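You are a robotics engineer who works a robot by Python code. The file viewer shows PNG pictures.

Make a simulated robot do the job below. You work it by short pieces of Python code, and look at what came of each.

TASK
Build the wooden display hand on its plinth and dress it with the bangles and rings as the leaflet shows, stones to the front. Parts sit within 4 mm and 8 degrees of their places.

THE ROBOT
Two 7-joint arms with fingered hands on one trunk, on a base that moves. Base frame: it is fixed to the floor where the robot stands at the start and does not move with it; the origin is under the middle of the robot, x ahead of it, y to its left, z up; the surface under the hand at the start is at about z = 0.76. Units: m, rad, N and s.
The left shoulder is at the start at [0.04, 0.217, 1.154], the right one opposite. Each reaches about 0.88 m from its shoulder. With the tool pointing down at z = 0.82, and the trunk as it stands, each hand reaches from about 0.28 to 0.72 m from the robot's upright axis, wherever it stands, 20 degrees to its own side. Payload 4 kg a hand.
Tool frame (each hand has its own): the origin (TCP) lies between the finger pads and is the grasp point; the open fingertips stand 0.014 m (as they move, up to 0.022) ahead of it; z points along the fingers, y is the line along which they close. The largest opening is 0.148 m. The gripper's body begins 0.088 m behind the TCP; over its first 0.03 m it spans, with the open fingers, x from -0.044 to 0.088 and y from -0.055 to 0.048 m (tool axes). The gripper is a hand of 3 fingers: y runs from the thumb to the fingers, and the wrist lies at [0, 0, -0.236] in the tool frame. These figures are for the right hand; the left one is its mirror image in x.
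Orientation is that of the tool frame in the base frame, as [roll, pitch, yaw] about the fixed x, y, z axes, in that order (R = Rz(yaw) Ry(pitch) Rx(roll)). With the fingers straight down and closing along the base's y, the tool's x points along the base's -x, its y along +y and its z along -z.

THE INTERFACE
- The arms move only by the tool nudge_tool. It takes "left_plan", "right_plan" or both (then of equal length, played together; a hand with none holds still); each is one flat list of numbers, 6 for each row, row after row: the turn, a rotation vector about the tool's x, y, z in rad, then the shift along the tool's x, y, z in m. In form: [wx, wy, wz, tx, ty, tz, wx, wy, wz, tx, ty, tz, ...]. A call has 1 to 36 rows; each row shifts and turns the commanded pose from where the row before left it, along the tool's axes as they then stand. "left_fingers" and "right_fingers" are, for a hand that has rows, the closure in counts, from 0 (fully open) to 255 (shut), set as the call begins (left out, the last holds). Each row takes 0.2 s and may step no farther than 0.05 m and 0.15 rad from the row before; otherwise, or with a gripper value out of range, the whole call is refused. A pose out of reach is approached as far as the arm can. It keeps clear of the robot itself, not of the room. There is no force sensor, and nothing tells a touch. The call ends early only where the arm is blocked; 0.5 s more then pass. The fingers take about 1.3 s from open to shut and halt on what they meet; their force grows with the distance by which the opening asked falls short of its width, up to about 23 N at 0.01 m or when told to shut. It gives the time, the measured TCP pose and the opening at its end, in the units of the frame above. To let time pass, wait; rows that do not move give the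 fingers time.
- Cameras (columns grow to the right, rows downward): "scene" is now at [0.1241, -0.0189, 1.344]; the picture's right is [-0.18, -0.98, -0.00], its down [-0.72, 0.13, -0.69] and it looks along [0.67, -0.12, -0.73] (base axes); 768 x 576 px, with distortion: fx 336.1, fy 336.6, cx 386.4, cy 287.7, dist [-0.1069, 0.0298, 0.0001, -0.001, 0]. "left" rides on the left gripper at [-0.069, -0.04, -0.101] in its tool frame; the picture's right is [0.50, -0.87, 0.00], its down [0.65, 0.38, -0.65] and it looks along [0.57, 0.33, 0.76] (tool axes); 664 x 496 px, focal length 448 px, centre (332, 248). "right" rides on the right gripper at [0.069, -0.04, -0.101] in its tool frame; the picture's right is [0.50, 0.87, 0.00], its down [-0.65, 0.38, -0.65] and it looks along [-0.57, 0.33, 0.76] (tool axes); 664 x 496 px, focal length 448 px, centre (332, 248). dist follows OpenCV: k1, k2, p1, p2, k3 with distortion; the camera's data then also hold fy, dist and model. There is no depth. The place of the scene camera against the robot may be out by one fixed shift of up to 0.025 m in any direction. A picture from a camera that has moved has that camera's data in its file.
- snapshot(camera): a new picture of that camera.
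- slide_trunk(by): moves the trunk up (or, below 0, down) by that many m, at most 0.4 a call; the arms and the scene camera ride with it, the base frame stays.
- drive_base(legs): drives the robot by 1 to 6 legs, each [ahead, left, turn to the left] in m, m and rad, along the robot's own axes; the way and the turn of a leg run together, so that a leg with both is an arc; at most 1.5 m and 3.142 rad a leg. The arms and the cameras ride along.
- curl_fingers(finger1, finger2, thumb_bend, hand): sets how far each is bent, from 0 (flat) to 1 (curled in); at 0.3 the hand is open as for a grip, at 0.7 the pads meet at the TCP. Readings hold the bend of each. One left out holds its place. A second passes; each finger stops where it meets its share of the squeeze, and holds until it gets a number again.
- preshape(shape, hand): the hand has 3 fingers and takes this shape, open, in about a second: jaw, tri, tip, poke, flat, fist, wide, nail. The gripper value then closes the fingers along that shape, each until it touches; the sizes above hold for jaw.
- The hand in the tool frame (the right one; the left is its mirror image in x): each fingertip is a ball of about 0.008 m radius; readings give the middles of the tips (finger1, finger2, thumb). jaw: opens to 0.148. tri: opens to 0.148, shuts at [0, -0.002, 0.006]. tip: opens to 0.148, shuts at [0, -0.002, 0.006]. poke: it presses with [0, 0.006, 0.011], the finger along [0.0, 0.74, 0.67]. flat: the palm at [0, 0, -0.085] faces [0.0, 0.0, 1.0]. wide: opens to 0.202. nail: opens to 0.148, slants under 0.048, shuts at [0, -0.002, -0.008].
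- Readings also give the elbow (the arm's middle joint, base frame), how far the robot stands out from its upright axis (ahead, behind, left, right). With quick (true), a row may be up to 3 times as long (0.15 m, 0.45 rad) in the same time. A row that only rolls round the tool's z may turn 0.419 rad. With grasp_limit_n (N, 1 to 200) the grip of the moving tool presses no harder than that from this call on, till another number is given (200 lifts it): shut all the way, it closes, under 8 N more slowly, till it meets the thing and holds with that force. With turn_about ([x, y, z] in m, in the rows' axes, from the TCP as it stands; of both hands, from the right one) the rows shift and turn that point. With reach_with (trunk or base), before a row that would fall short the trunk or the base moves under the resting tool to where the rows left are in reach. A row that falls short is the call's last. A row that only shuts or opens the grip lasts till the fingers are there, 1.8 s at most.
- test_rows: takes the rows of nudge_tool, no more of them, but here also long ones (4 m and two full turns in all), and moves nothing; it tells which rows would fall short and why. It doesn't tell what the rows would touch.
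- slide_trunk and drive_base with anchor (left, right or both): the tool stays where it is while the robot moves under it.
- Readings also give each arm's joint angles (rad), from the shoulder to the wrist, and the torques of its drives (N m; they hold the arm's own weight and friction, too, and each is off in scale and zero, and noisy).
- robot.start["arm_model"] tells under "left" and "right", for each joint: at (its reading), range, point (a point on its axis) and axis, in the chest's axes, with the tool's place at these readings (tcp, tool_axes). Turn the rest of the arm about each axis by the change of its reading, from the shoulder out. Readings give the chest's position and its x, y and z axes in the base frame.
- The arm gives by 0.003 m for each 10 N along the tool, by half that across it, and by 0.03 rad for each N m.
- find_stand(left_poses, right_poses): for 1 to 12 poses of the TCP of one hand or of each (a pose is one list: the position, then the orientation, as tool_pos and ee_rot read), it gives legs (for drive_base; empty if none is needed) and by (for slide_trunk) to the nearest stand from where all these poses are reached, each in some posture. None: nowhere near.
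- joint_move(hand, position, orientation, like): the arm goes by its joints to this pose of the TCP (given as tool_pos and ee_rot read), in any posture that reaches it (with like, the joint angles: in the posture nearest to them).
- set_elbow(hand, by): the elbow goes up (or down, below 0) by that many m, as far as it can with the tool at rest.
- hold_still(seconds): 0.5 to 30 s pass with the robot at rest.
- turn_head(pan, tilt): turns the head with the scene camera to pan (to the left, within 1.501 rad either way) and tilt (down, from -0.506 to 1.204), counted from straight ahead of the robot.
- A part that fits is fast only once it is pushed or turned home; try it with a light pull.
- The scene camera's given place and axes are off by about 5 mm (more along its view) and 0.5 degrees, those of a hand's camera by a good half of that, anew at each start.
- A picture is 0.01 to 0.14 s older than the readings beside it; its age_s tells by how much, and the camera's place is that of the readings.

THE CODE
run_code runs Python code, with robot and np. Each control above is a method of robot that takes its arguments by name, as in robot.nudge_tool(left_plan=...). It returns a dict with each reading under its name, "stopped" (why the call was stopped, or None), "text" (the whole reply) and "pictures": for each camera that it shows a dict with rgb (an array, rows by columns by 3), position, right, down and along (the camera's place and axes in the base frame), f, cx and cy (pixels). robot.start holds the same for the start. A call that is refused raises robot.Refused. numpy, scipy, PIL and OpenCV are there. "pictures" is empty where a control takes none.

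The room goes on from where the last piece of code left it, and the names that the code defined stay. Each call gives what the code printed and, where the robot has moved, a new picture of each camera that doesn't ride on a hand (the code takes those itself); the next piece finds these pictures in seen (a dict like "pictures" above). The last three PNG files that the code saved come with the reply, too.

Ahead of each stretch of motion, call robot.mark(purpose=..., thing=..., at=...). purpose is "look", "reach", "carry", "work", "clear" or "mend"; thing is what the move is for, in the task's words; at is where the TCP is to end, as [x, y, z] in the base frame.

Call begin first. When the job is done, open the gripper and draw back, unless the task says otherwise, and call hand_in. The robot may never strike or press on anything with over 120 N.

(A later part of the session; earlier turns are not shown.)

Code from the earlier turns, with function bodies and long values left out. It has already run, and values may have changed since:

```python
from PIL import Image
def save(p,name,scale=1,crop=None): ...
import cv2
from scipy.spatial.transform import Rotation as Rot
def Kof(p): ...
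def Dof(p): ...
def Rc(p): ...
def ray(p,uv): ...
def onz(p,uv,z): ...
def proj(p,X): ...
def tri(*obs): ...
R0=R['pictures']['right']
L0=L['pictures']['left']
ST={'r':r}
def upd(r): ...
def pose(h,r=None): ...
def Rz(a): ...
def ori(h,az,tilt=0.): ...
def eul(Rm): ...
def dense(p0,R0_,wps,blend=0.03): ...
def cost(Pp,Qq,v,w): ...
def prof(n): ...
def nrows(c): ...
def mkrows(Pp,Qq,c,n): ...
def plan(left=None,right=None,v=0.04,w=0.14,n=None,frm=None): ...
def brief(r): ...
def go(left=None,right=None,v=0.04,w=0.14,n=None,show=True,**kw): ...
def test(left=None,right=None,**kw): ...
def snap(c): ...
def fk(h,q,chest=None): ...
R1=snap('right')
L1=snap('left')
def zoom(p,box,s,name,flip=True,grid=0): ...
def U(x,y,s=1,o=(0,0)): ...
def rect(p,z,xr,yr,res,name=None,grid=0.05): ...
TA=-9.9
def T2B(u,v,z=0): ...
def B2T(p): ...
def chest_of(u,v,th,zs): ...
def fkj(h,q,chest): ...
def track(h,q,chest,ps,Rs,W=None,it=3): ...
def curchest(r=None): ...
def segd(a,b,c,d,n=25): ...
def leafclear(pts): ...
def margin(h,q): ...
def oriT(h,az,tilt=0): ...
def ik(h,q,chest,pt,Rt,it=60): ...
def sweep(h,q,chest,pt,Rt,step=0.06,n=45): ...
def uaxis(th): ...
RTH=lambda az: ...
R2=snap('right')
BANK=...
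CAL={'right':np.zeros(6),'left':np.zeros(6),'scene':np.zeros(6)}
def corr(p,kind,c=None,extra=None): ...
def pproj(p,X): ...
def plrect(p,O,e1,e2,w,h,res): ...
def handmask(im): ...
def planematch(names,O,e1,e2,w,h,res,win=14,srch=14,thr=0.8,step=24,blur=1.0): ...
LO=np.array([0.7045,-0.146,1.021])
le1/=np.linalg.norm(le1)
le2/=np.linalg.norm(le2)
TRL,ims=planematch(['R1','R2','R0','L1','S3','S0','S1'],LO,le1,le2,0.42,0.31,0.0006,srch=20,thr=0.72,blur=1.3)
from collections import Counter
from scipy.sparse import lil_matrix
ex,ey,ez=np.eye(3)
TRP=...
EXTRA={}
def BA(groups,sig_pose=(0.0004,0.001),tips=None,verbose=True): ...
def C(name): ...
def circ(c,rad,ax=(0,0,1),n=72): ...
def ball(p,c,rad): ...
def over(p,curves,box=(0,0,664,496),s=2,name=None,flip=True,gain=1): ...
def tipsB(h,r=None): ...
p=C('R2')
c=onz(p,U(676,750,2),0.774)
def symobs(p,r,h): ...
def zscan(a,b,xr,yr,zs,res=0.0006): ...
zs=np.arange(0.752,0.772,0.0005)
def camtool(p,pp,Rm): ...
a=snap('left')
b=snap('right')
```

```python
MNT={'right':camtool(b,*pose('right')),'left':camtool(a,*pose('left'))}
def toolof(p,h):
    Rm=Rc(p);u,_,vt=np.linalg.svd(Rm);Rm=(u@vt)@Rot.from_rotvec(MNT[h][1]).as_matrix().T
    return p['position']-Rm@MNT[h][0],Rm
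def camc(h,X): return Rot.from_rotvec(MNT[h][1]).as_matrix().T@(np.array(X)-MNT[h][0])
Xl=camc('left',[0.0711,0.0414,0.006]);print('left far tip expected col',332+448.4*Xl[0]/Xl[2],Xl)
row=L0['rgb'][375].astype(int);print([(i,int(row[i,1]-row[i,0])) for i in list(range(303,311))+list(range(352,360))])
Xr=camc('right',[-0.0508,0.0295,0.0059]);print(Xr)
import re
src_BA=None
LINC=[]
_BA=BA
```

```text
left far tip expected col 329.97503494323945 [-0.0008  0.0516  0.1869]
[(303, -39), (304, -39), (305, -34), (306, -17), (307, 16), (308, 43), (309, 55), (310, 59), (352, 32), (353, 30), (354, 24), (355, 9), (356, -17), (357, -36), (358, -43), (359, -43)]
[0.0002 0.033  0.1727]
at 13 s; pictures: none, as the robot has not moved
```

```python
from scipy.optimize._numdiff import approx_derivative,group_columns
import scipy.sparse as sps, scipy.sparse.linalg as spl
LINC=[('right',[1,0,0,0,0.173,-0.033],0.00218,0.0003),('right',[1,0,0,0,0.117,0.03],0.0023,0.0004),('left',[1,0,0,0,0.187,-0.05],-0.0006,0.0004)]
def BA(groups,sig_pose=(0.0002,0.0008),verbose=True,spx=0.3):
    groups=[g for g in groups if len(g[1])]
    names=sorted({n for k,tr in groups for X,o in tr for n in o});ni={n:i for i,n in enumerate(names)}
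    kinds=['right','left','scene'];Xs=np.array([X for k,tr in groups for X,o in tr]);gi=np.array([g for g,(k,tr) in enumerate(groups) for _ in tr])
    obs={n:([],[]) for n in names};j=0
    for k,tr in groups:
        for X,o in tr:
            for n,uv in o.items(): obs[n][0].append(j);obs[n][1].append(uv)
            j+=1
    obs={n:(np.array(a),np.array(b)) for n,(a,b) in obs.items()};fr=[]
    for g,(k,tr) in enumerate(groups):
        Xg=Xs[gi==g];c=Xg.mean(0);vt=np.linalg.svd(Xg-c)[2] if k=='plane' else np.eye(3);fr.append((c,vt))
    n0=18;n1=n0+6*len(names);n2=n1+3*len(groups)
    x0=np.r_[np.concatenate([CAL[k] for k in kinds]),np.zeros(n2-n0),Xs.ravel()]
    pri=np.r_[[0.002]*3,[0.004]*3,[0.002]*3,[0.004]*3,[0.012]*3,[0.007]*3]
    for n in names: pri=np.r_[pri,([0.003]*6) if BANK[n][0]=='scene' else [sig_pose[0]]*3+[sig_pose[1]]*3]
    pri=np.r_[pri,np.ones(n2-n1)];npri=n2+len(LINC)
    def res(x,sp=False):
        X=x[n2:].reshape(-1,3);out=[];S=[]
        for n in names:
            kd,p=BANK[n];ki=kinds.index(kd)*6;i=n0+6*ni[n];idx,uv=obs[n]
            out.append(((pproj(corr(p,kd,x[ki:ki+6],x[i:i+6]),X[idx])-uv)/spx).ravel())
            if sp: S+=[list(range(ki,ki+6))+list(range(i,i+6))+[n2+3*a,n2+3*a+1,n2+3*a+2] for a in idx for _ in (0,1)]
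        for g,(k,tr) in enumerate(groups):
            if k=='free': continue
            idx=np.where(gi==g)[0];c,vt=fr[g];l=(X[idx]-c)@vt.T;a=x[n1+3*g:n1+3*g+3]
            out.append((l[:,2]-a[0]-((a[1]*l[:,0]+a[2]*l[:,1]) if k=='plane' else 0))/0.0001)
            if sp: S+=[list(range(n1+3*g,n1+3*g+3))+[n2+3*a_,n2+3*a_+1,n2+3*a_+2] for a_ in idx]
        out.append(x[:n2]/pri)
        out.append(np.array([(x[kinds.index(k)*6:][:6]@co-v)/s for k,co,v,s in LINC]))
        if sp:
            S+=[[i] for i in range(n2)]+[list(range(kinds.index(l[0])*6,kinds.index(l[0])*6+6)) for l in LINC];M=lil_matrix((len(S),len(x)),dtype=int)
            for i,s in enumerate(S): M[i,s]=1
            return M
        return np.concatenate(out)
    Sp=res(x0,True).tocsr();gr=group_columns(Sp);x=x0.copy()
    for it in range(14):
        f=res(x);J=approx_derivative(res,x,method='2-point',abs_step=1e-7,sparsity=(Sp,gr)).tocsr()
        w=np.r_[1/np.sqrt(1+(f[:-npri]/1.5)**2) if it<7 else 1/(1+(f[:-npri]/2.0)**2),np.ones(npri)]
        H=(J.T@sps.diags(w)@J).tocsc()+1e-3*sps.eye(len(x));x=x-spl.spsolve(H.tocsc(),J.T@(w*f))
    lu=spl.splu(H.tocsc());sd=np.sqrt([lu.solve(np.eye(1,len(x),i)[0])[i] for i in range(n2)])
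    X=x[n2:].reshape(-1,3)
    for i,k in enumerate(kinds):
        if any(BANK[n][0]==k for n in names): CAL[k]=x[6*i:6*i+6].copy()
        if verbose: print(k,np.round(CAL[k]*1000,2),'+-',np.round(sd[6*i:6*i+6]*1000,1))
    for n in names:
        i=n0+6*ni[n];EXTRA[n]=x[i:i+6].copy();kd,p=BANK[n];idx,uv=obs[n]
        e=np.linalg.norm(pproj(corr(p,kd,None,EXTRA[n]),X[idx])-uv,axis=1)
        if verbose: print(n,len(idx),'med %.2f'%np.median(e),np.round(EXTRA[n]*1000,1))
    for g,(k,tr) in enumerate(groups):
        if k=='z' and verbose: print('z',g,round(fr[g][0][2]+x[n1+3*g],4),'+-',round(sd[n1+3*g],4))
    return [X[gi==g] for g in range(len(groups))]
XX=BA([('plane',TRL),('z',TRP)])
print(zscan('R2','R0',(0.44,0.52),(-0.31,-0.24),zs),zscan('R2','R1',(0.47,0.515),(-0.42,-0.28),zs),zscan('L1','R0',(0.45,0.54),(-0.12,0.15),zs))
p=C('R2');o=(60,100)
pts=np.array([onz(p,U(x,y,3,o),0.769) for x,y in [(833,1051),(833,606),(600,830),(1069,830)]]);print(pts)
c=np.r_[(pts[0,:2]+pts[1,:2])/2,0.769];print(c)
over(p,[(ball(p,t,0.008),0) for t in tipsB('right')]+[(circ(c,0.030),1),(circ(c-[0,0,0.006],0.036),3),(circ(c-[0,0,0.012],0.030),2)],(60,100,620,490),3,'a.png',gain=1.4)
```

```text
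right [ 1.23 -2.84 -1.84 -0.66  5.17 -0.56] +- [0.3 0.8 0.9 1.3 1.4 1.4]
left [-0.66 -0.35 -4.5   2.53  1.35  2.08] +- [0.5 1.3 1.1 1.8 1.6 1.9]
scene [  4.92  -7.16 -14.4   -4.72  -2.93  -0.09] +- [2.1 2.3 2.  2.5 2.4 2.3]
L1 73 med 0.06 [ 0.  -0.  -0.   0.1  0.1  0.1]
R0 96 med 0.05 [-0.1  0.   0.2  0.2 -0.6 -0.4]
R1 87 med 0.06 [ 0.1 -0.  -0.1  0.   0.7 -0.8]
R2 10 med 0.17 [-0.1 -0.  -0.1 -0.3 -0.1  1.2]
S0 95 med 0.09 [-1.1  0.7 -1.6 -1.2 -0.8  0.2]
S1 84 med 0.08 [ 2.5 -2.3  2.   0.8  0.8 -0. ]
S3 119 med 0.10 [-1.1  1.1 -1.3 -0.5 -0.5 -0.2]
z 1 0.7958 +- 0.0013
(np.float64(0.7589999999999992), np.float64(0.9094852380983653)) (np.float64(0.7589999999999992), np.float64(0.7146554793029367)) (np.float64(0.7584999999999993), np.float64(0.9425973687208927))
[[ 0.3962 -0.3663  0.769 ]
 [ 0.4558 -0.3506  0.769 ]
 [ 0.4145 -0.3304  0.769 ]
 [ 0.4304 -0.3888  0.769 ]]
[ 0.426  -0.3585  0.769 ]
at 13 s; pictures: a.png
```

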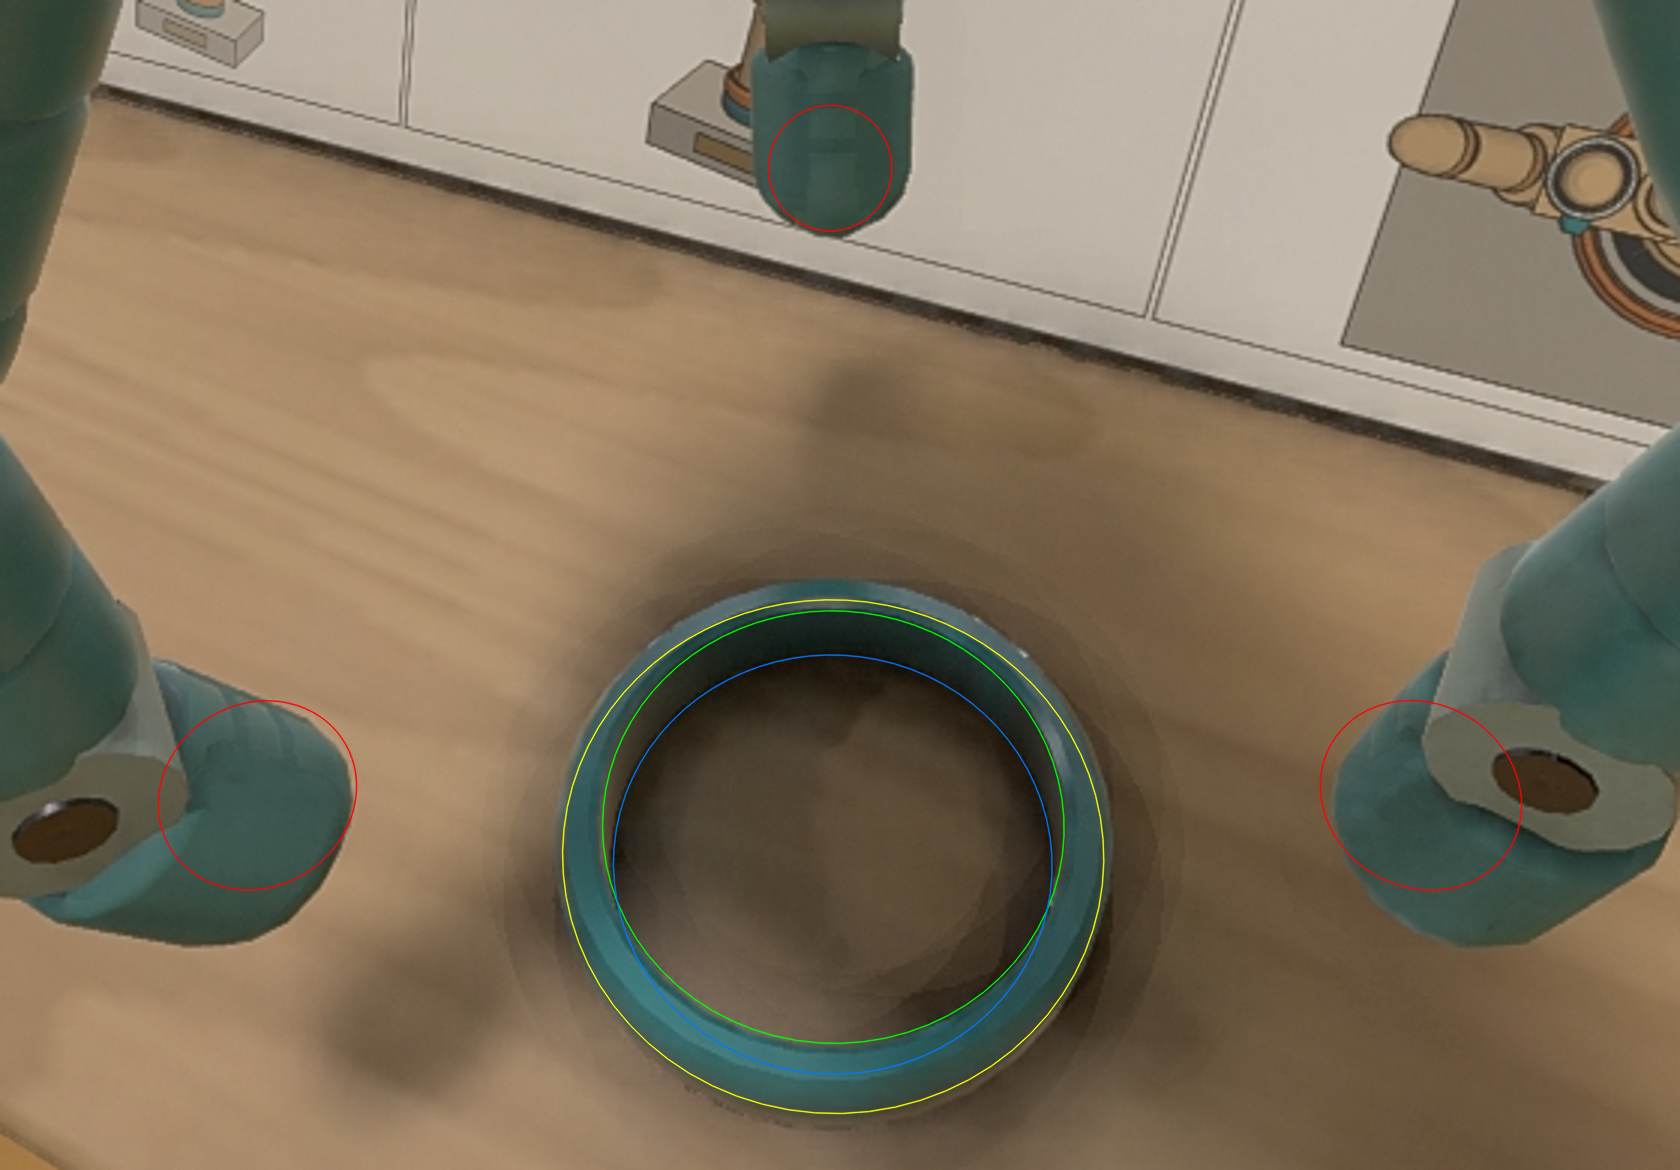

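```python
r=go(right=[([0.4245,-0.359,0.7745],ori('right',15))],v=0.02)
print(r['right_joint torques'])
def grip(h,val,lim=None,n=1):
    kw={h+'_plan':[0.0]*6*n,h+'_fingers':val}
    if lim: kw['grasp_limit_n']=lim
    r=upd(robot.nudge_tool(**kw));print('t',r['time_s'],r['stopped'],h,'p',r[h+'_tool_pos'],'w',r[h+'_width'],r[h+'_fingertips']);return r
r=grip('right',255,10)
print(r['right_joint torques'])
R3=snap('right');zoom(R3,(0,0,664,496),2,'r.png')
```

```text
t=13.9 stopped=None
 left p=[0.488  0.2403 1.0709] rot=[ 3.14   0.002 -0.345] w=0.1481 q=[ 1.83  0.77 -1.46  1.72 -2.19  2.32  1.37] el=[0.311 0.446 1.233]
 right p=[ 0.4237 -0.3589  0.7756] rot=[-3.14   0.001  2.875] w=0.1018 q=[ 1.04  1.11 -1.34  1.9  -2.39  1.7   2.11] el=[ 0.208 -0.532  1.064]
[11.11, 5.72, 7.21, 1.15, -0.14, 0.06, 0.04]
t 15.9 None right p [0.4237, -0.359, 0.7757] w 0.0657 [[0.0361, 0.0196, 0.0062], [-0.0351, 0.0196, 0.0061], [0.0007, -0.041, 0.0059]]
[11.01, 5.63, 6.92, 1.39, -0.1, 0.16, 0.04]
at 16 s; pictures: scene, r.png
```

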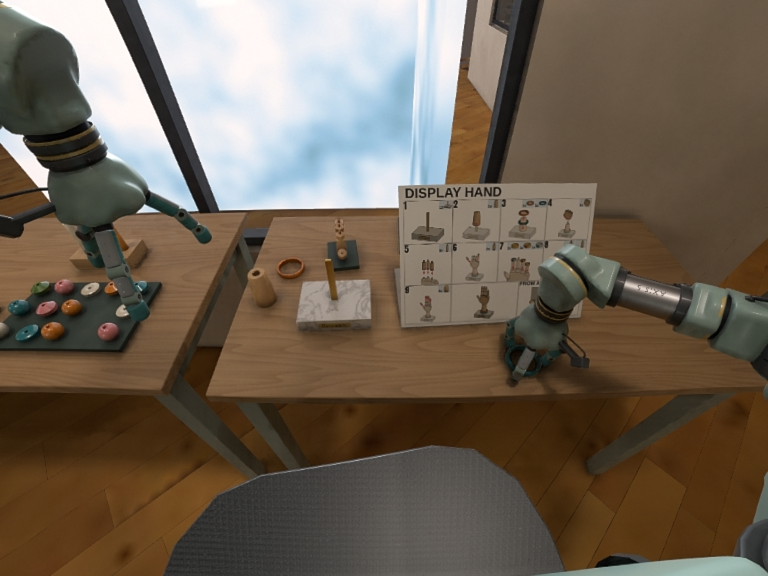

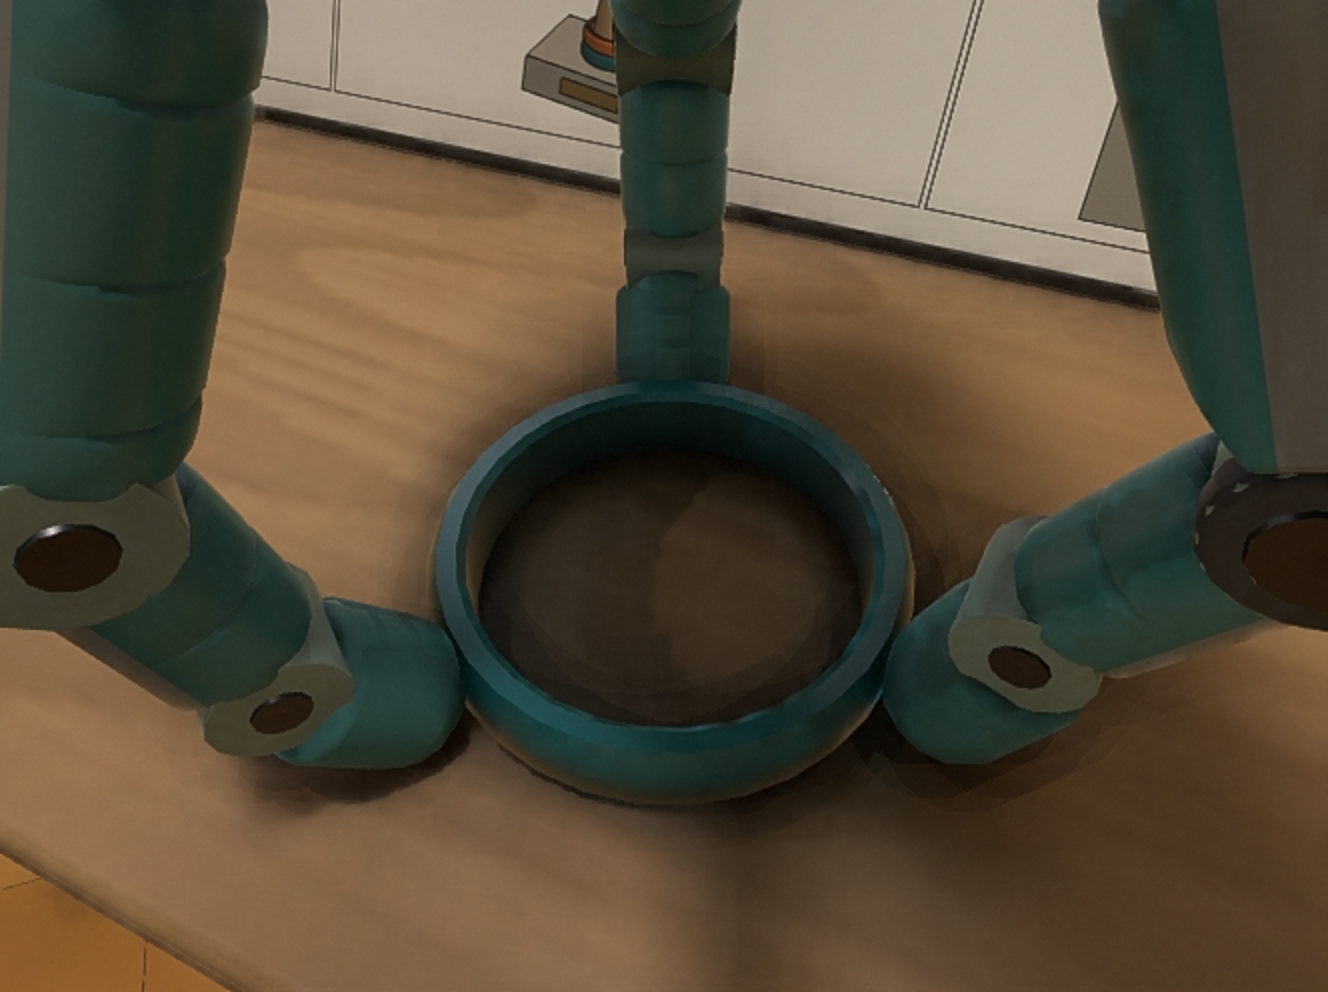

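```python
BANK['R3']=('right',R3)
robot.mark(purpose="carry", thing="teal bangle", at=[0.52,-0.2,0.95])
r=go(right=[([0.4245,-0.359,0.83],ori('right',15)),([0.52,-0.2,0.95],ori('right',40,20))],v=0.035)
print(r['right_width'])
R4=snap('right');BANK['R4']=('right',R4);zoom(R4,(0,0,664,496),2,'r.png')
# simulate the anchored drive
q=np.array(r['right_joint angles']);p0,Rm,_,_=fkj('right',q,curchest())
for t in np.linspace(0,1,11)[1:]:
    ch=(np.array([0.005+0.149*t,-0.046*t,1.154]),Rz(TA*t));q=track('right',q,ch,[p0],[Rm])[-1]
print(q,fkj('right',q,ch)[2][[1,3,5]])
```

```text
t=19.1 stopped=None
 left p=[0.4883 0.2401 1.071 ] rot=[ 3.14   0.002 -0.345] w=0.1481 q=[ 1.83  0.77 -1.46  1.72 -2.19  2.32  1.37] el=[0.311 0.446 1.233]
 right p=[ 0.5202 -0.1993  0.9488] rot=[ 2.958  0.303 -3.001] w=0.0656 q=[ 1.35  0.86 -1.19  1.96 -2.32  1.8   1.9 ] el=[ 0.296 -0.472  1.104]
0.0656
[ 1.3534  0.6695 -1.2211  2.3957 -2.4253  1.9457  2.2599] [[ 0.1515 -0.2642  1.1552]
 [ 0.4111 -0.5171  1.1012]
 [ 0.4519 -0.2511  1.1759]]
at 19 s; pictures: scene, r.png
```

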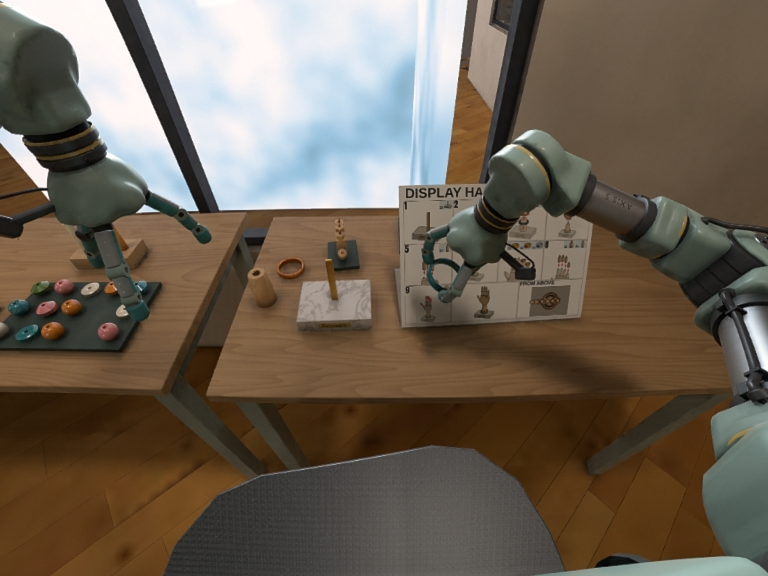

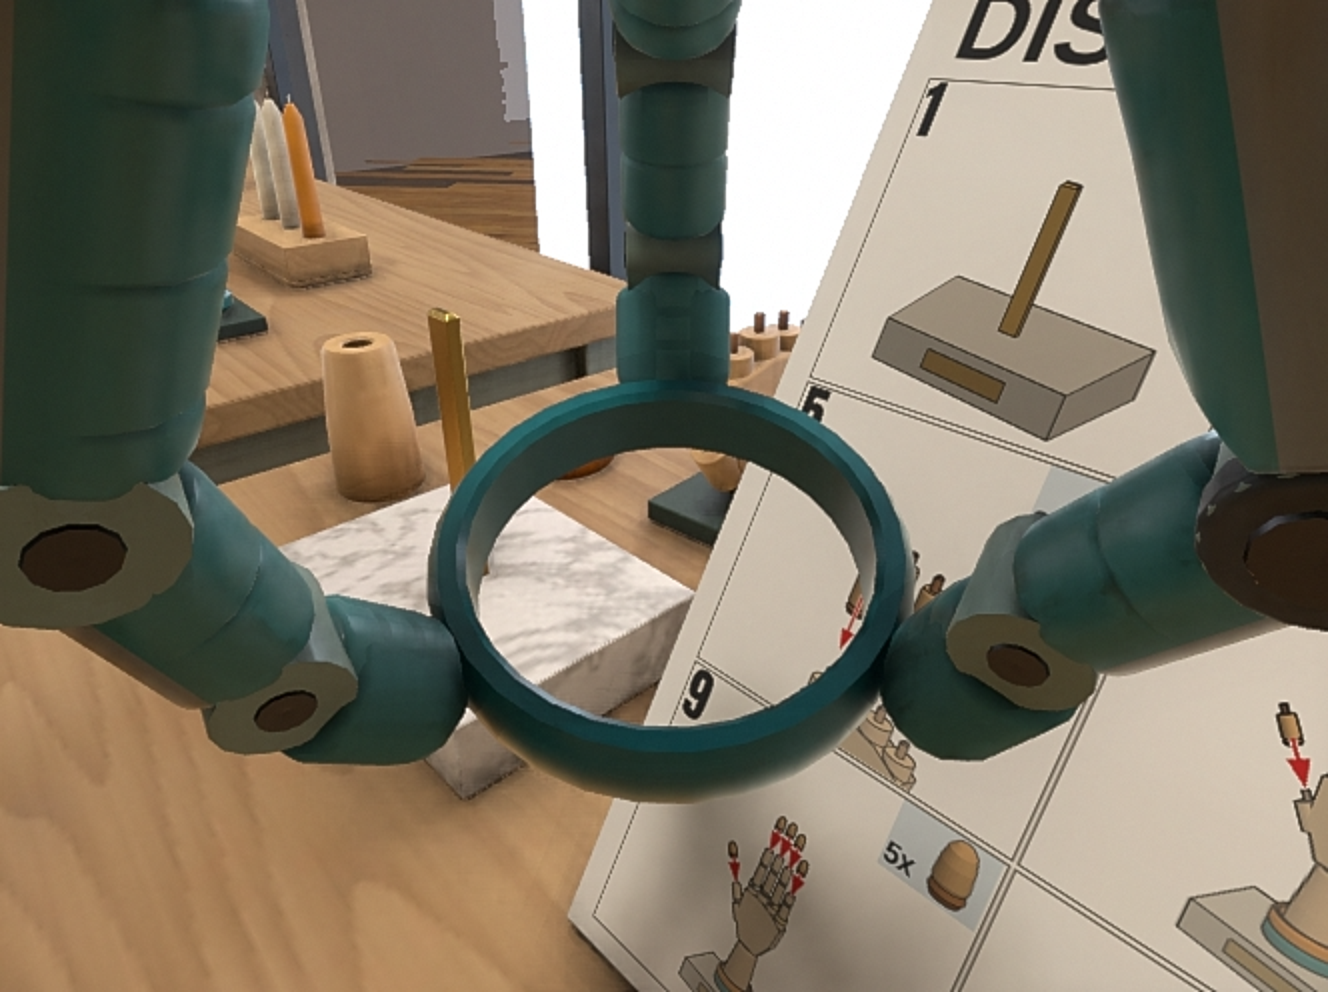

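```python
robot.mark(purpose="reach", thing="forearm", at=[0.696,0.172,0.83])
r=upd(robot.drive_base(legs=[[0.147,-0.018,float(np.radians(TA))]],anchor='right'))
brief(r);print(r['robot x, y, heading'],r['chest position'],r['stands out'])
R5=snap('right');L2=snap('left');S4=snap('scene');BANK.update(R5=('right',R5),L2=('left',L2),S4=('scene',S4))
zoom(R5,(0,0,664,496),2,'r.png');zoom(L2,(0,0,664,496),2,'l.png')
print(camtool(R5,*pose('right')),camtool(L2,*pose('left')))
```

```text
t=22.6 stopped=None
 left p=[0.6693 0.1223 1.0712] rot=[ 3.141  0.002 -0.516] w=0.1481 q=[ 1.83  0.77 -1.45  1.72 -2.19  2.32  1.37] el=[0.532 0.36  1.233]
 right p=[ 0.5235 -0.1996  0.9504] rot=[ 2.961  0.297 -2.996] w=0.0656 q=[ 1.36  0.71 -1.23  2.38 -2.4   1.91  2.22] el=[ 0.399 -0.515  1.103]
[0.1485, -0.0334, -0.167] [0.1526, -0.0327, 1.1536] [0.553, 0.276, 0.519, 0.506]
(array([ 0.0704, -0.0413, -0.1019]), array([-0.6462, -0.3728,  1.0011])) (array([-0.0683, -0.0408, -0.0999]), array([-0.6422,  0.3713, -0.9997]))
at 23 s; pictures: scene, r.png, l.png
```

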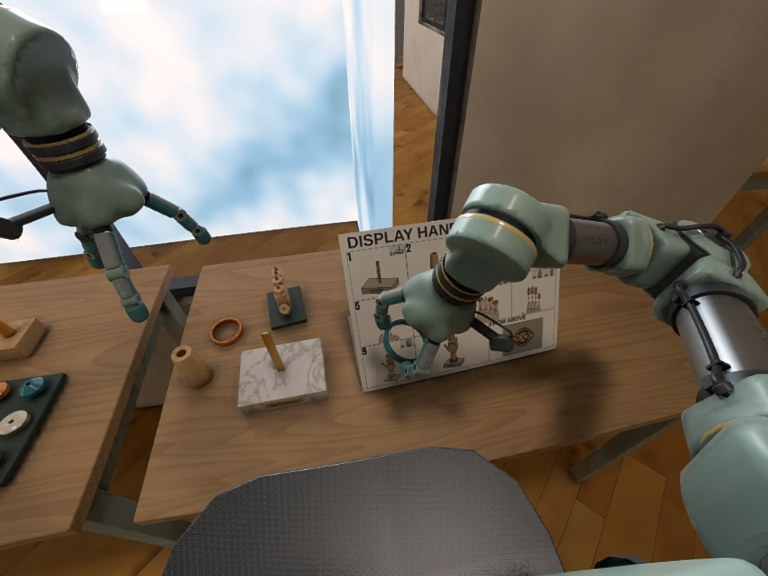

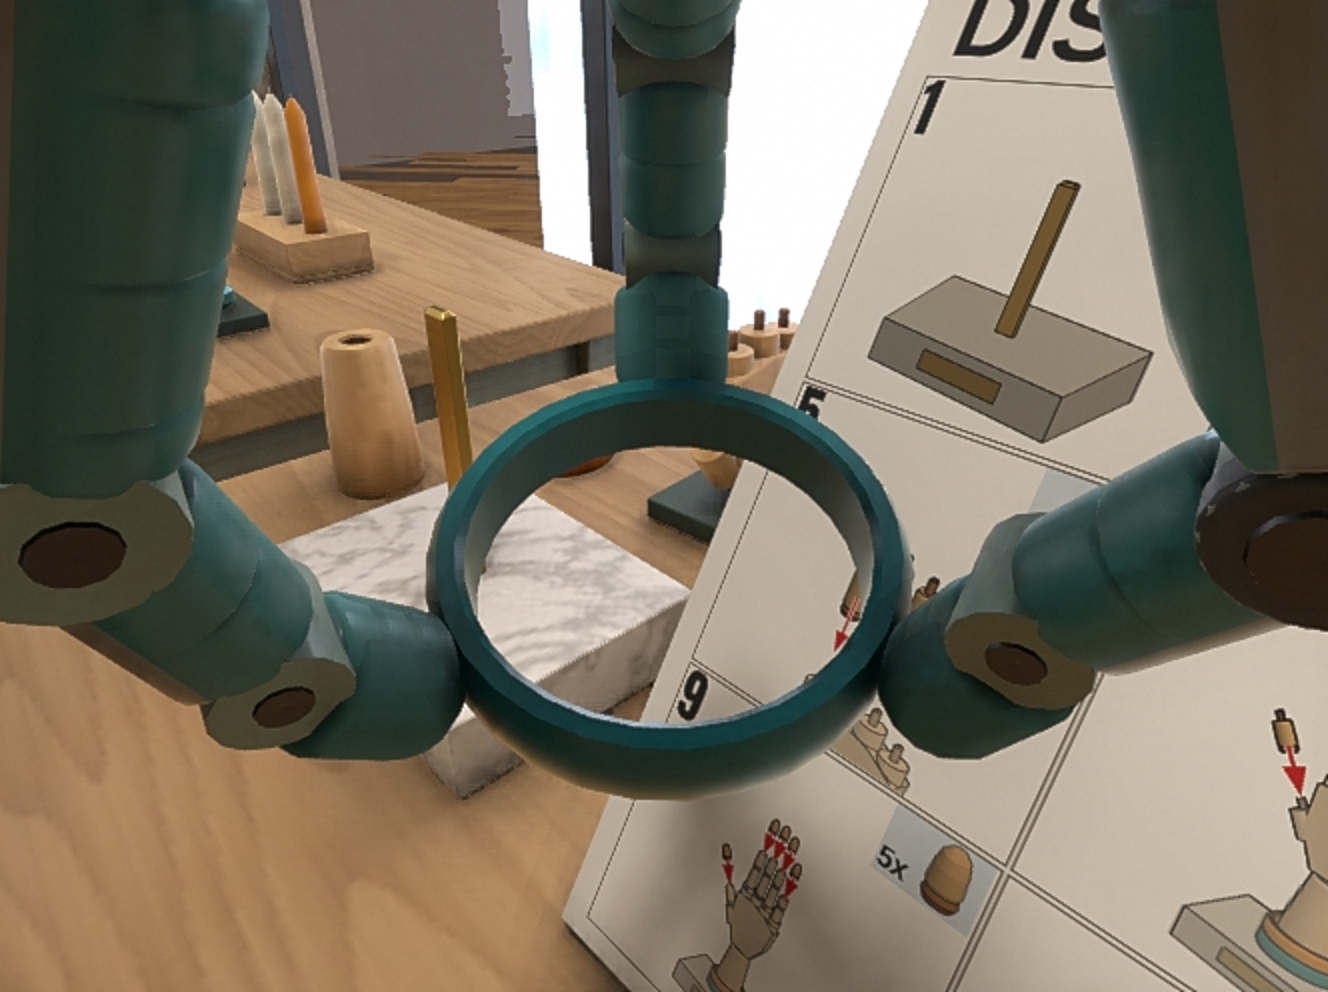

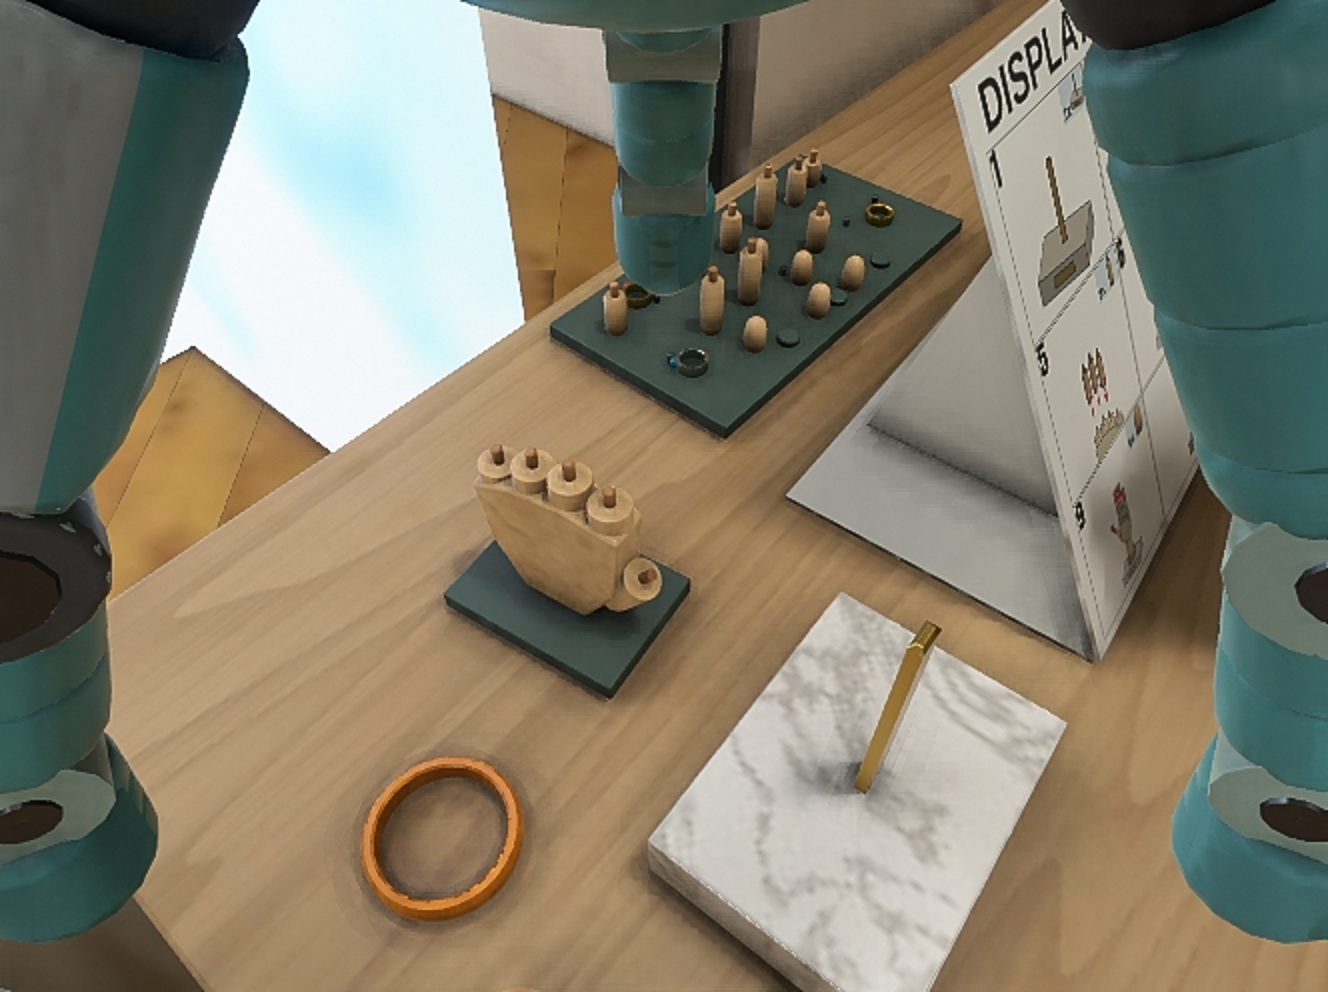

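```python
a=snap('left');b=snap('right');print(a['position'],L2['position'],b['position'],R5['position'])
print(camtool(b,*pose('right')),camtool(a,*pose('left')))
BANK['R5b']=('right',b);BANK['L2b']=('left',a)
Xl=XX[0];c=Xl.mean(0);nrm=np.linalg.svd(Xl-c)[2][2];LO=LO-nrm*((LO-c)@nrm);le1=le1-nrm*(le1@nrm);le1/=np.linalg.norm(le1);le2=le2-nrm*(le2@nrm);le2-=le1*(le1@le2);le2/=np.linalg.norm(le2)
TRL,ims=planematch(['R4','R5b','R2','R3','R1','R0','L2b','L1','S3'],LO-0.02*le1,le1,le2,0.44,0.33,0.0005,srch=10,win=14,thr=0.75,blur=1.5,step=18)
print(len(TRL),Counter(n for X,o in TRL for n in o))
TRP,ims=planematch(['L2b','L1','R0','R4','R5b'],np.array([0.55,-0.1,0.795]),ex,ey,0.18,0.22,0.0005,win=16,srch=10,thr=0.75,step=16,blur=1.5)
print(len(TRP),Counter(n for X,o in TRP for n in o))
XX=BA([('plane',TRL),('z',TRP)],sig_pose=(0.001,0.0015))
```

```text
[0.6302 0.1914 1.1712] [0.6302 0.1914 1.1712] [ 0.4386 -0.2716  1.0186] [ 0.4386 -0.2716  1.0186]
(array([ 0.0704, -0.0413, -0.1019]), array([-0.6462, -0.3728,  1.0011])) (array([-0.0683, -0.0408, -0.0999]), array([-0.6422,  0.3713, -0.9997]))
200 Counter({'S3': 185, 'R1': 138, 'R0': 115, 'L1': 87, 'L2b': 68, 'R4': 28, 'R5b': 27, 'R2': 16, 'R3': 4})
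76 Counter({'R0': 59, 'R4': 47, 'L1': 46, 'R5b': 46, 'L2b': 36})
right [ 1.6  -2.93  0.1   0.02  3.66  0.41] +- [0.3 1.2 1.1 1.3 1.6 1.4]
left [-0.77  0.67 -2.15  1.25  1.31  1.3 ] +- [0.5 1.3 1.3 1.5 1.8 1.8]
scene [  3.32  -5.66 -11.79  -4.44  -1.92   0.21] +- [3.1 3.4 3.2 3.3 3.2 3. ]
L1 133 med 0.07 [ 0.1 -0.5  0.3  1.4 -0.2  1.7]
L2b 104 med 0.07 [-0.3  0.7 -0.9 -1.2  0.4 -1.5]
R0 174 med 0.04 [-0.9  0.4  0.6  0.8 -0.2 -0.2]
R1 138 med 0.05 [ 0.4 -0.4 -0.4 -0.3  0.6 -1.5]
R2 16 med 0.06 [-0.1  0.2 -0.7 -0.7 -0.2  2.7]
R3 4 med 0.07 [ 0.2 -0.2 -0.2  0.1  0.1 -0.2]
R4 75 med 0.04 [-0.3 -0.9  0.8  1.  -0.1  0.1]
R5b 73 med 0.05 [ 0.1  0.2 -0.1 -1.   0.  -0.9]
S3 185 med 0.11 [ 0.2 -0.4 -0.7 -0.8 -0.4  0. ]
z 1 0.7948 +- 0.0015
at 23 s; pictures: none, as the robot has not moved
```

```python
XX=BA([('plane',TRL),('z',TRP)],sig_pose=(0.0007,0.0015),verbose=False)
o=(170,85)
rod=tri((C('L1'),U(1215,374,6,o)),(C('R0'),U(612,104,7,(160,100))),(C('L2b'),U(926,634,2)),(C('R4'),U(443,313,2)));print('rod',rod)
fa=tri((C('L1'),U(243,1055,6,o)),(C('R0'),(717/1.5,590/1.5)),(C('R4'),U(357,343,2)));print('fa',fa)
FL=tri((C('L1'),U(1098,1297,6,o)),(C('R0'),U(174,657,7,(160,100))));FR=tri((C('L1'),U(899,450,2)),(C('R0'),U(806,1043,7,(160,100))),(C('L2b'),U(1067,722,2)));BR=tri((C('L2b'),U(842,591,2)),(C('R0'),U(1231,653,7,(160,100))));BL=tri((C('L2b'),U(648,843,2)),(C('L1'),U(660,912,6,o)))
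print(FL,FR,BR,BL,sep='\n')
d=(FL[0]-FR[0])+(BL[0]-BR[0]);d2=(BL[0]-FL[0])+(BR[0]-FR[0]);print(np.degrees(np.arctan2(-d[0],d[1])),np.degrees(np.arctan2(d2[1],d2[0])),np.linalg.norm(d)/2,np.linalg.norm(d2)/2,(FL[0]+FR[0]+BL[0]+BR[0])/4)
def cone(c,r1,r2,h): return [circ(c,r1),circ(c-[0,0,h],r2)]
f=fa[0];cv=cone(f,0.018,0.026,0.088)+[circ(f,0.008)]
def boxat(p,X,w,h):
    uv=np.array([664,496])-pproj(p,X)[0];return (int(uv[0]-w/2),int(uv[1]-h/2),int(uv[0]-w/2)+w,int(uv[1]-h/2)+h)
Image.fromarray(np.hstack([over(C(n),cv,boxat(C(n),f-[0,0,0.04],90,120),6) for n in ('L1','R0','R4')])).save('a.png')
```

```text
rod (array([0.6343, 0.0071, 0.9116]), [0.0007, 0.0001, 0.0008, 0.0002])
fa (array([0.694 , 0.1733, 0.8466]), [0.0005, 0.001, 0.0005])
(array([0.5845, 0.0934, 0.7939]), [0.0002, 0.0002])
(array([ 0.5652, -0.0642,  0.7933]), [0.0007, 0.0001, 0.0008])
(array([ 0.6827, -0.0789,  0.7952]), [0.0, 0.0])
(array([0.7022, 0.0798, 0.7952]), [0.0004, 0.0004])
-6.994925446791061 -6.8608454385268836 0.15936063318656896 0.11844158716119325 [0.6337 0.0075 0.7944]
at 23 s; pictures: a.png
```

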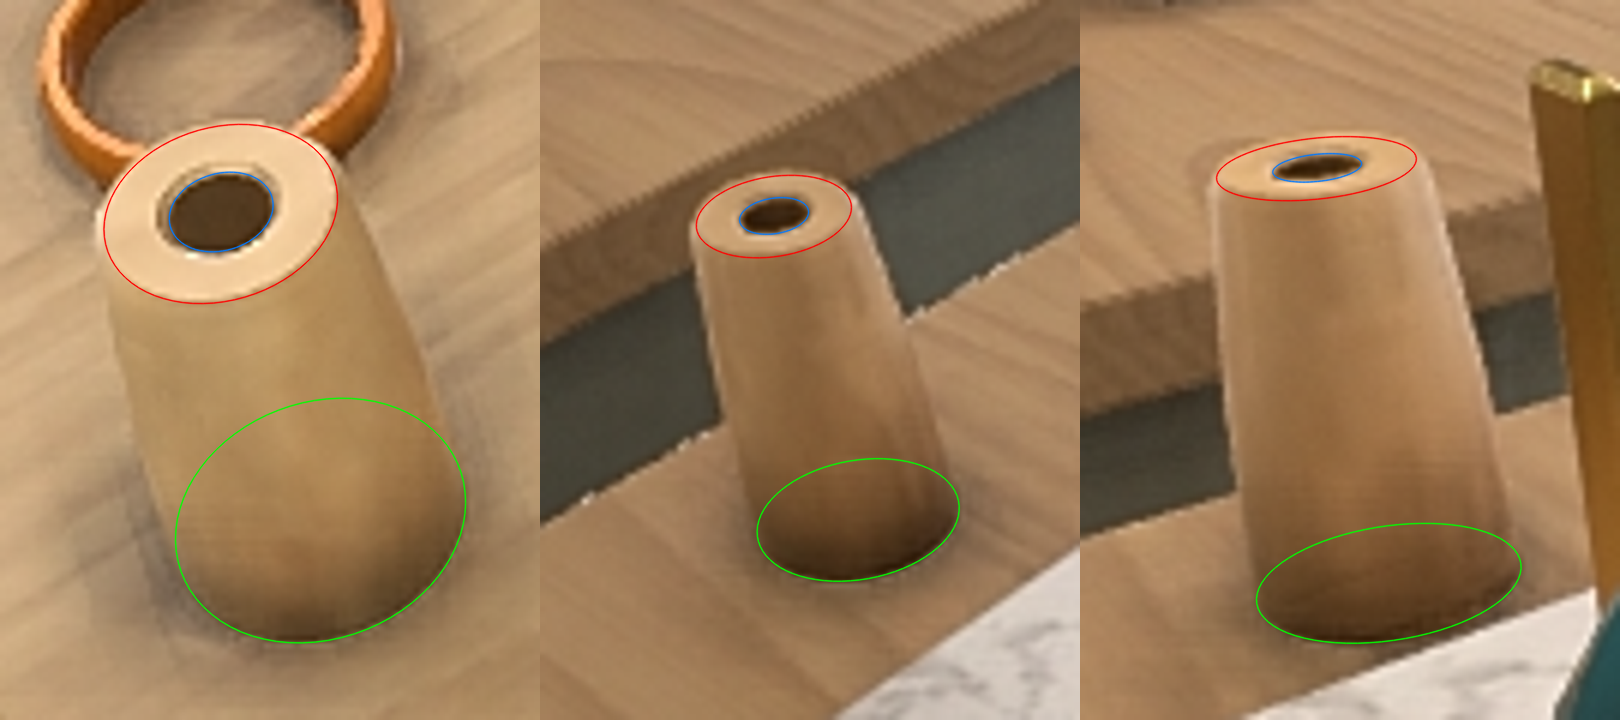

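```python
ROD=np.array([0.6341,0.0073,0.9116]);ZPL=0.7944;PA=-7.0
r=go(left=[([0.694,0.1733,0.92],ori('left',-60)),([0.694,0.1733,0.835],ori('left',-60))],left_fingers=125,v=0.04)
L3=snap('left');BANK['L3']=('left',L3)
p=C('L3');print(toolof(L3,'left')[0])
over(p,[(ball(p,t,0.008),3) for t in tipsB('left')]+cv,name='l.png')
```

```text
t=25.5 stopped=None
 left p=[0.6955 0.1748 0.8361] rot=[ 3.14  -0.003 -0.526] w=0.0757 q=[ 1.32  0.88 -1.45  1.7  -2.32  1.83  1.46] el=[0.516 0.389 1.096]
 right p=[ 0.5224 -0.1992  0.9488] rot=[ 2.961  0.297 -2.996] w=0.0656 q=[ 1.36  0.71 -1.23  2.38 -2.4   1.91  2.22] el=[ 0.399 -0.515  1.103]
[0.6953 0.1748 0.8338]
at 25 s; pictures: scene, l.png
```

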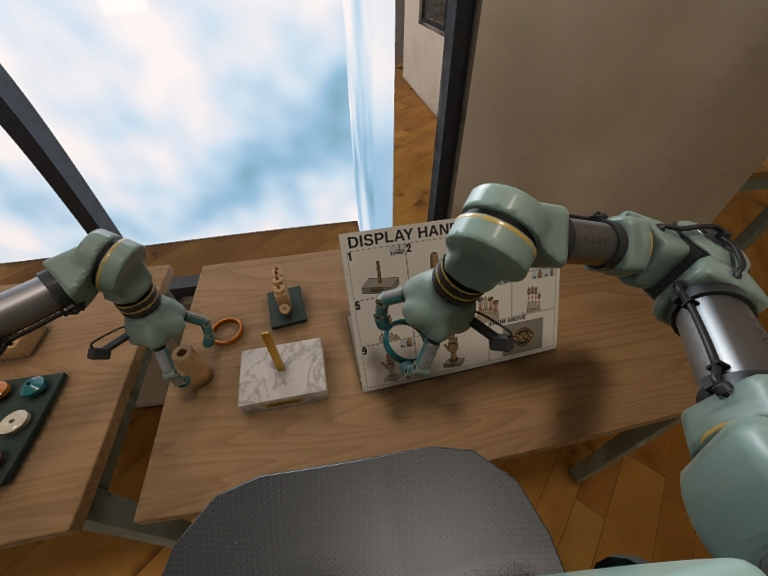

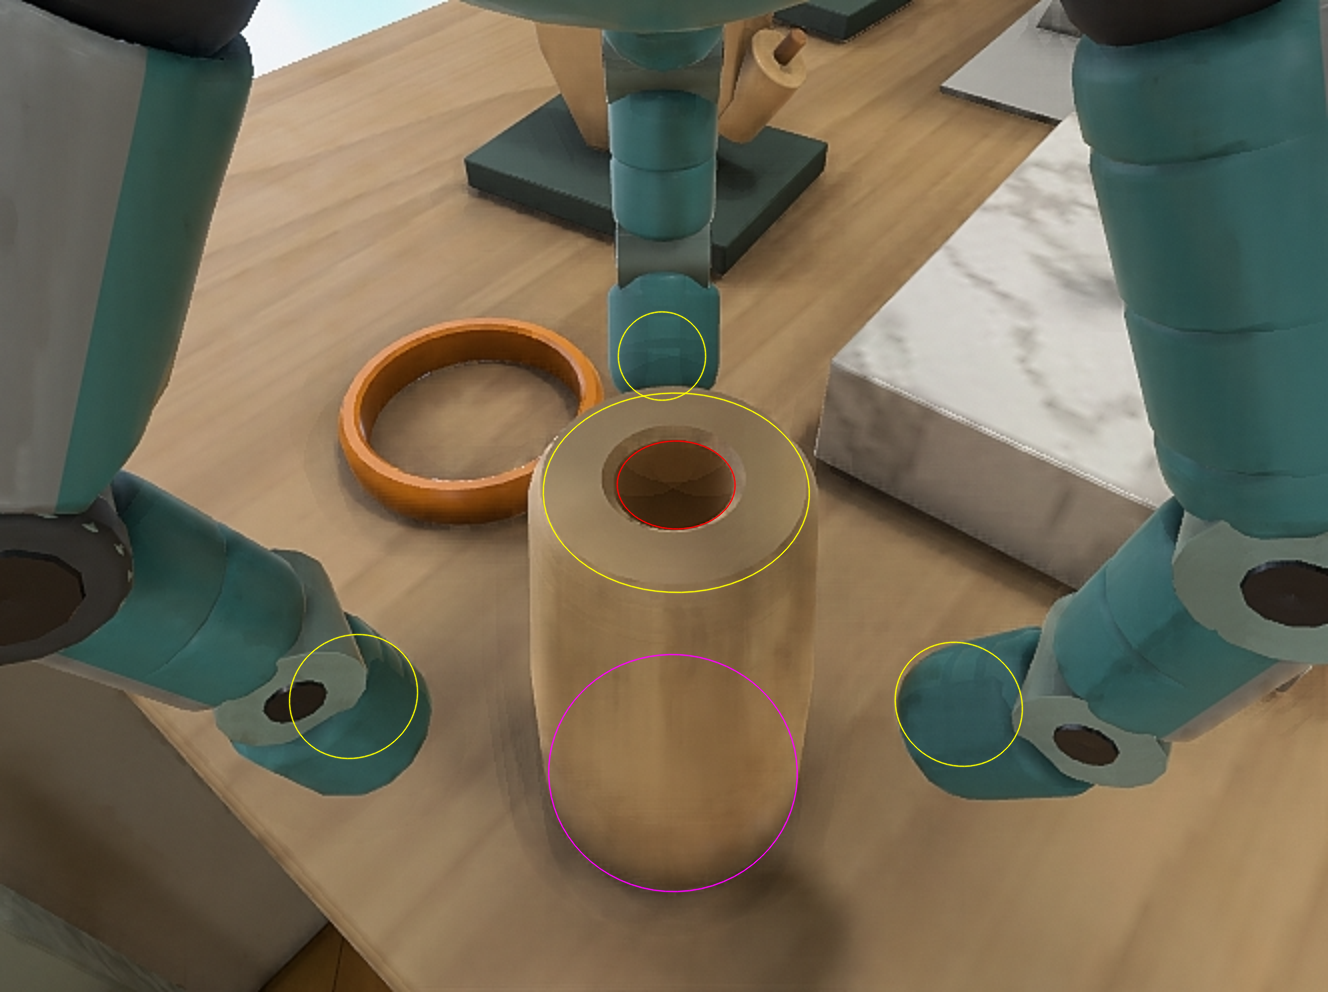

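```python
r=grip('left',255,15)
L4=snap('left')
robot.mark(purpose="carry", thing="forearm", at=[0.634,0.007,0.872])
r=go(left=[([0.695,0.174,0.93],ori('left',-60),0.05),([0.665,0.09,1.005],ori('left',-60),0.05),([0.6341,0.0073,1.0],ori('left',-60))],v=0.035)
print(r['left_fingertips'])
L5=snap('left');R6=snap('right');S5=snap('scene');BANK.update(L4=('left',L4),L5=('left',L5),R6=('right',R6),S5=('scene',S5))
zoom(L5,(0,0,664,496),2,'l.png');zoom(R6,(120,20,320,260),5,'r.png')
```

```text
t 27.5 None left p [0.6956, 0.1748, 0.836] w 0.0371 [[-0.0244, 0.0141, 0.0059], [0.0229, 0.0138, 0.006], [-0.0004, -0.0239, 0.0063]]
t=30.4 stopped=None
 left p=[0.6328 0.004  0.9983] rot=[ 3.14   0.003 -0.518] w=0.0371 q=[ 1.63  0.52 -1.38  1.82 -2.25  2.21  1.75] el=[0.577 0.273 1.18 ]
 right p=[ 0.5221 -0.2003  0.949 ] rot=[ 2.961  0.297 -2.996] w=0.0646 q=[ 1.36  0.71 -1.23  2.38 -2.4   1.91  2.22] el=[ 0.399 -0.515  1.103]
[[-0.0244, 0.0141, 0.0059], [0.0225, 0.0144, 0.0044], [-0.0004, -0.0239, 0.0063]]
at 30 s; pictures: scene, l.png, r.png
```

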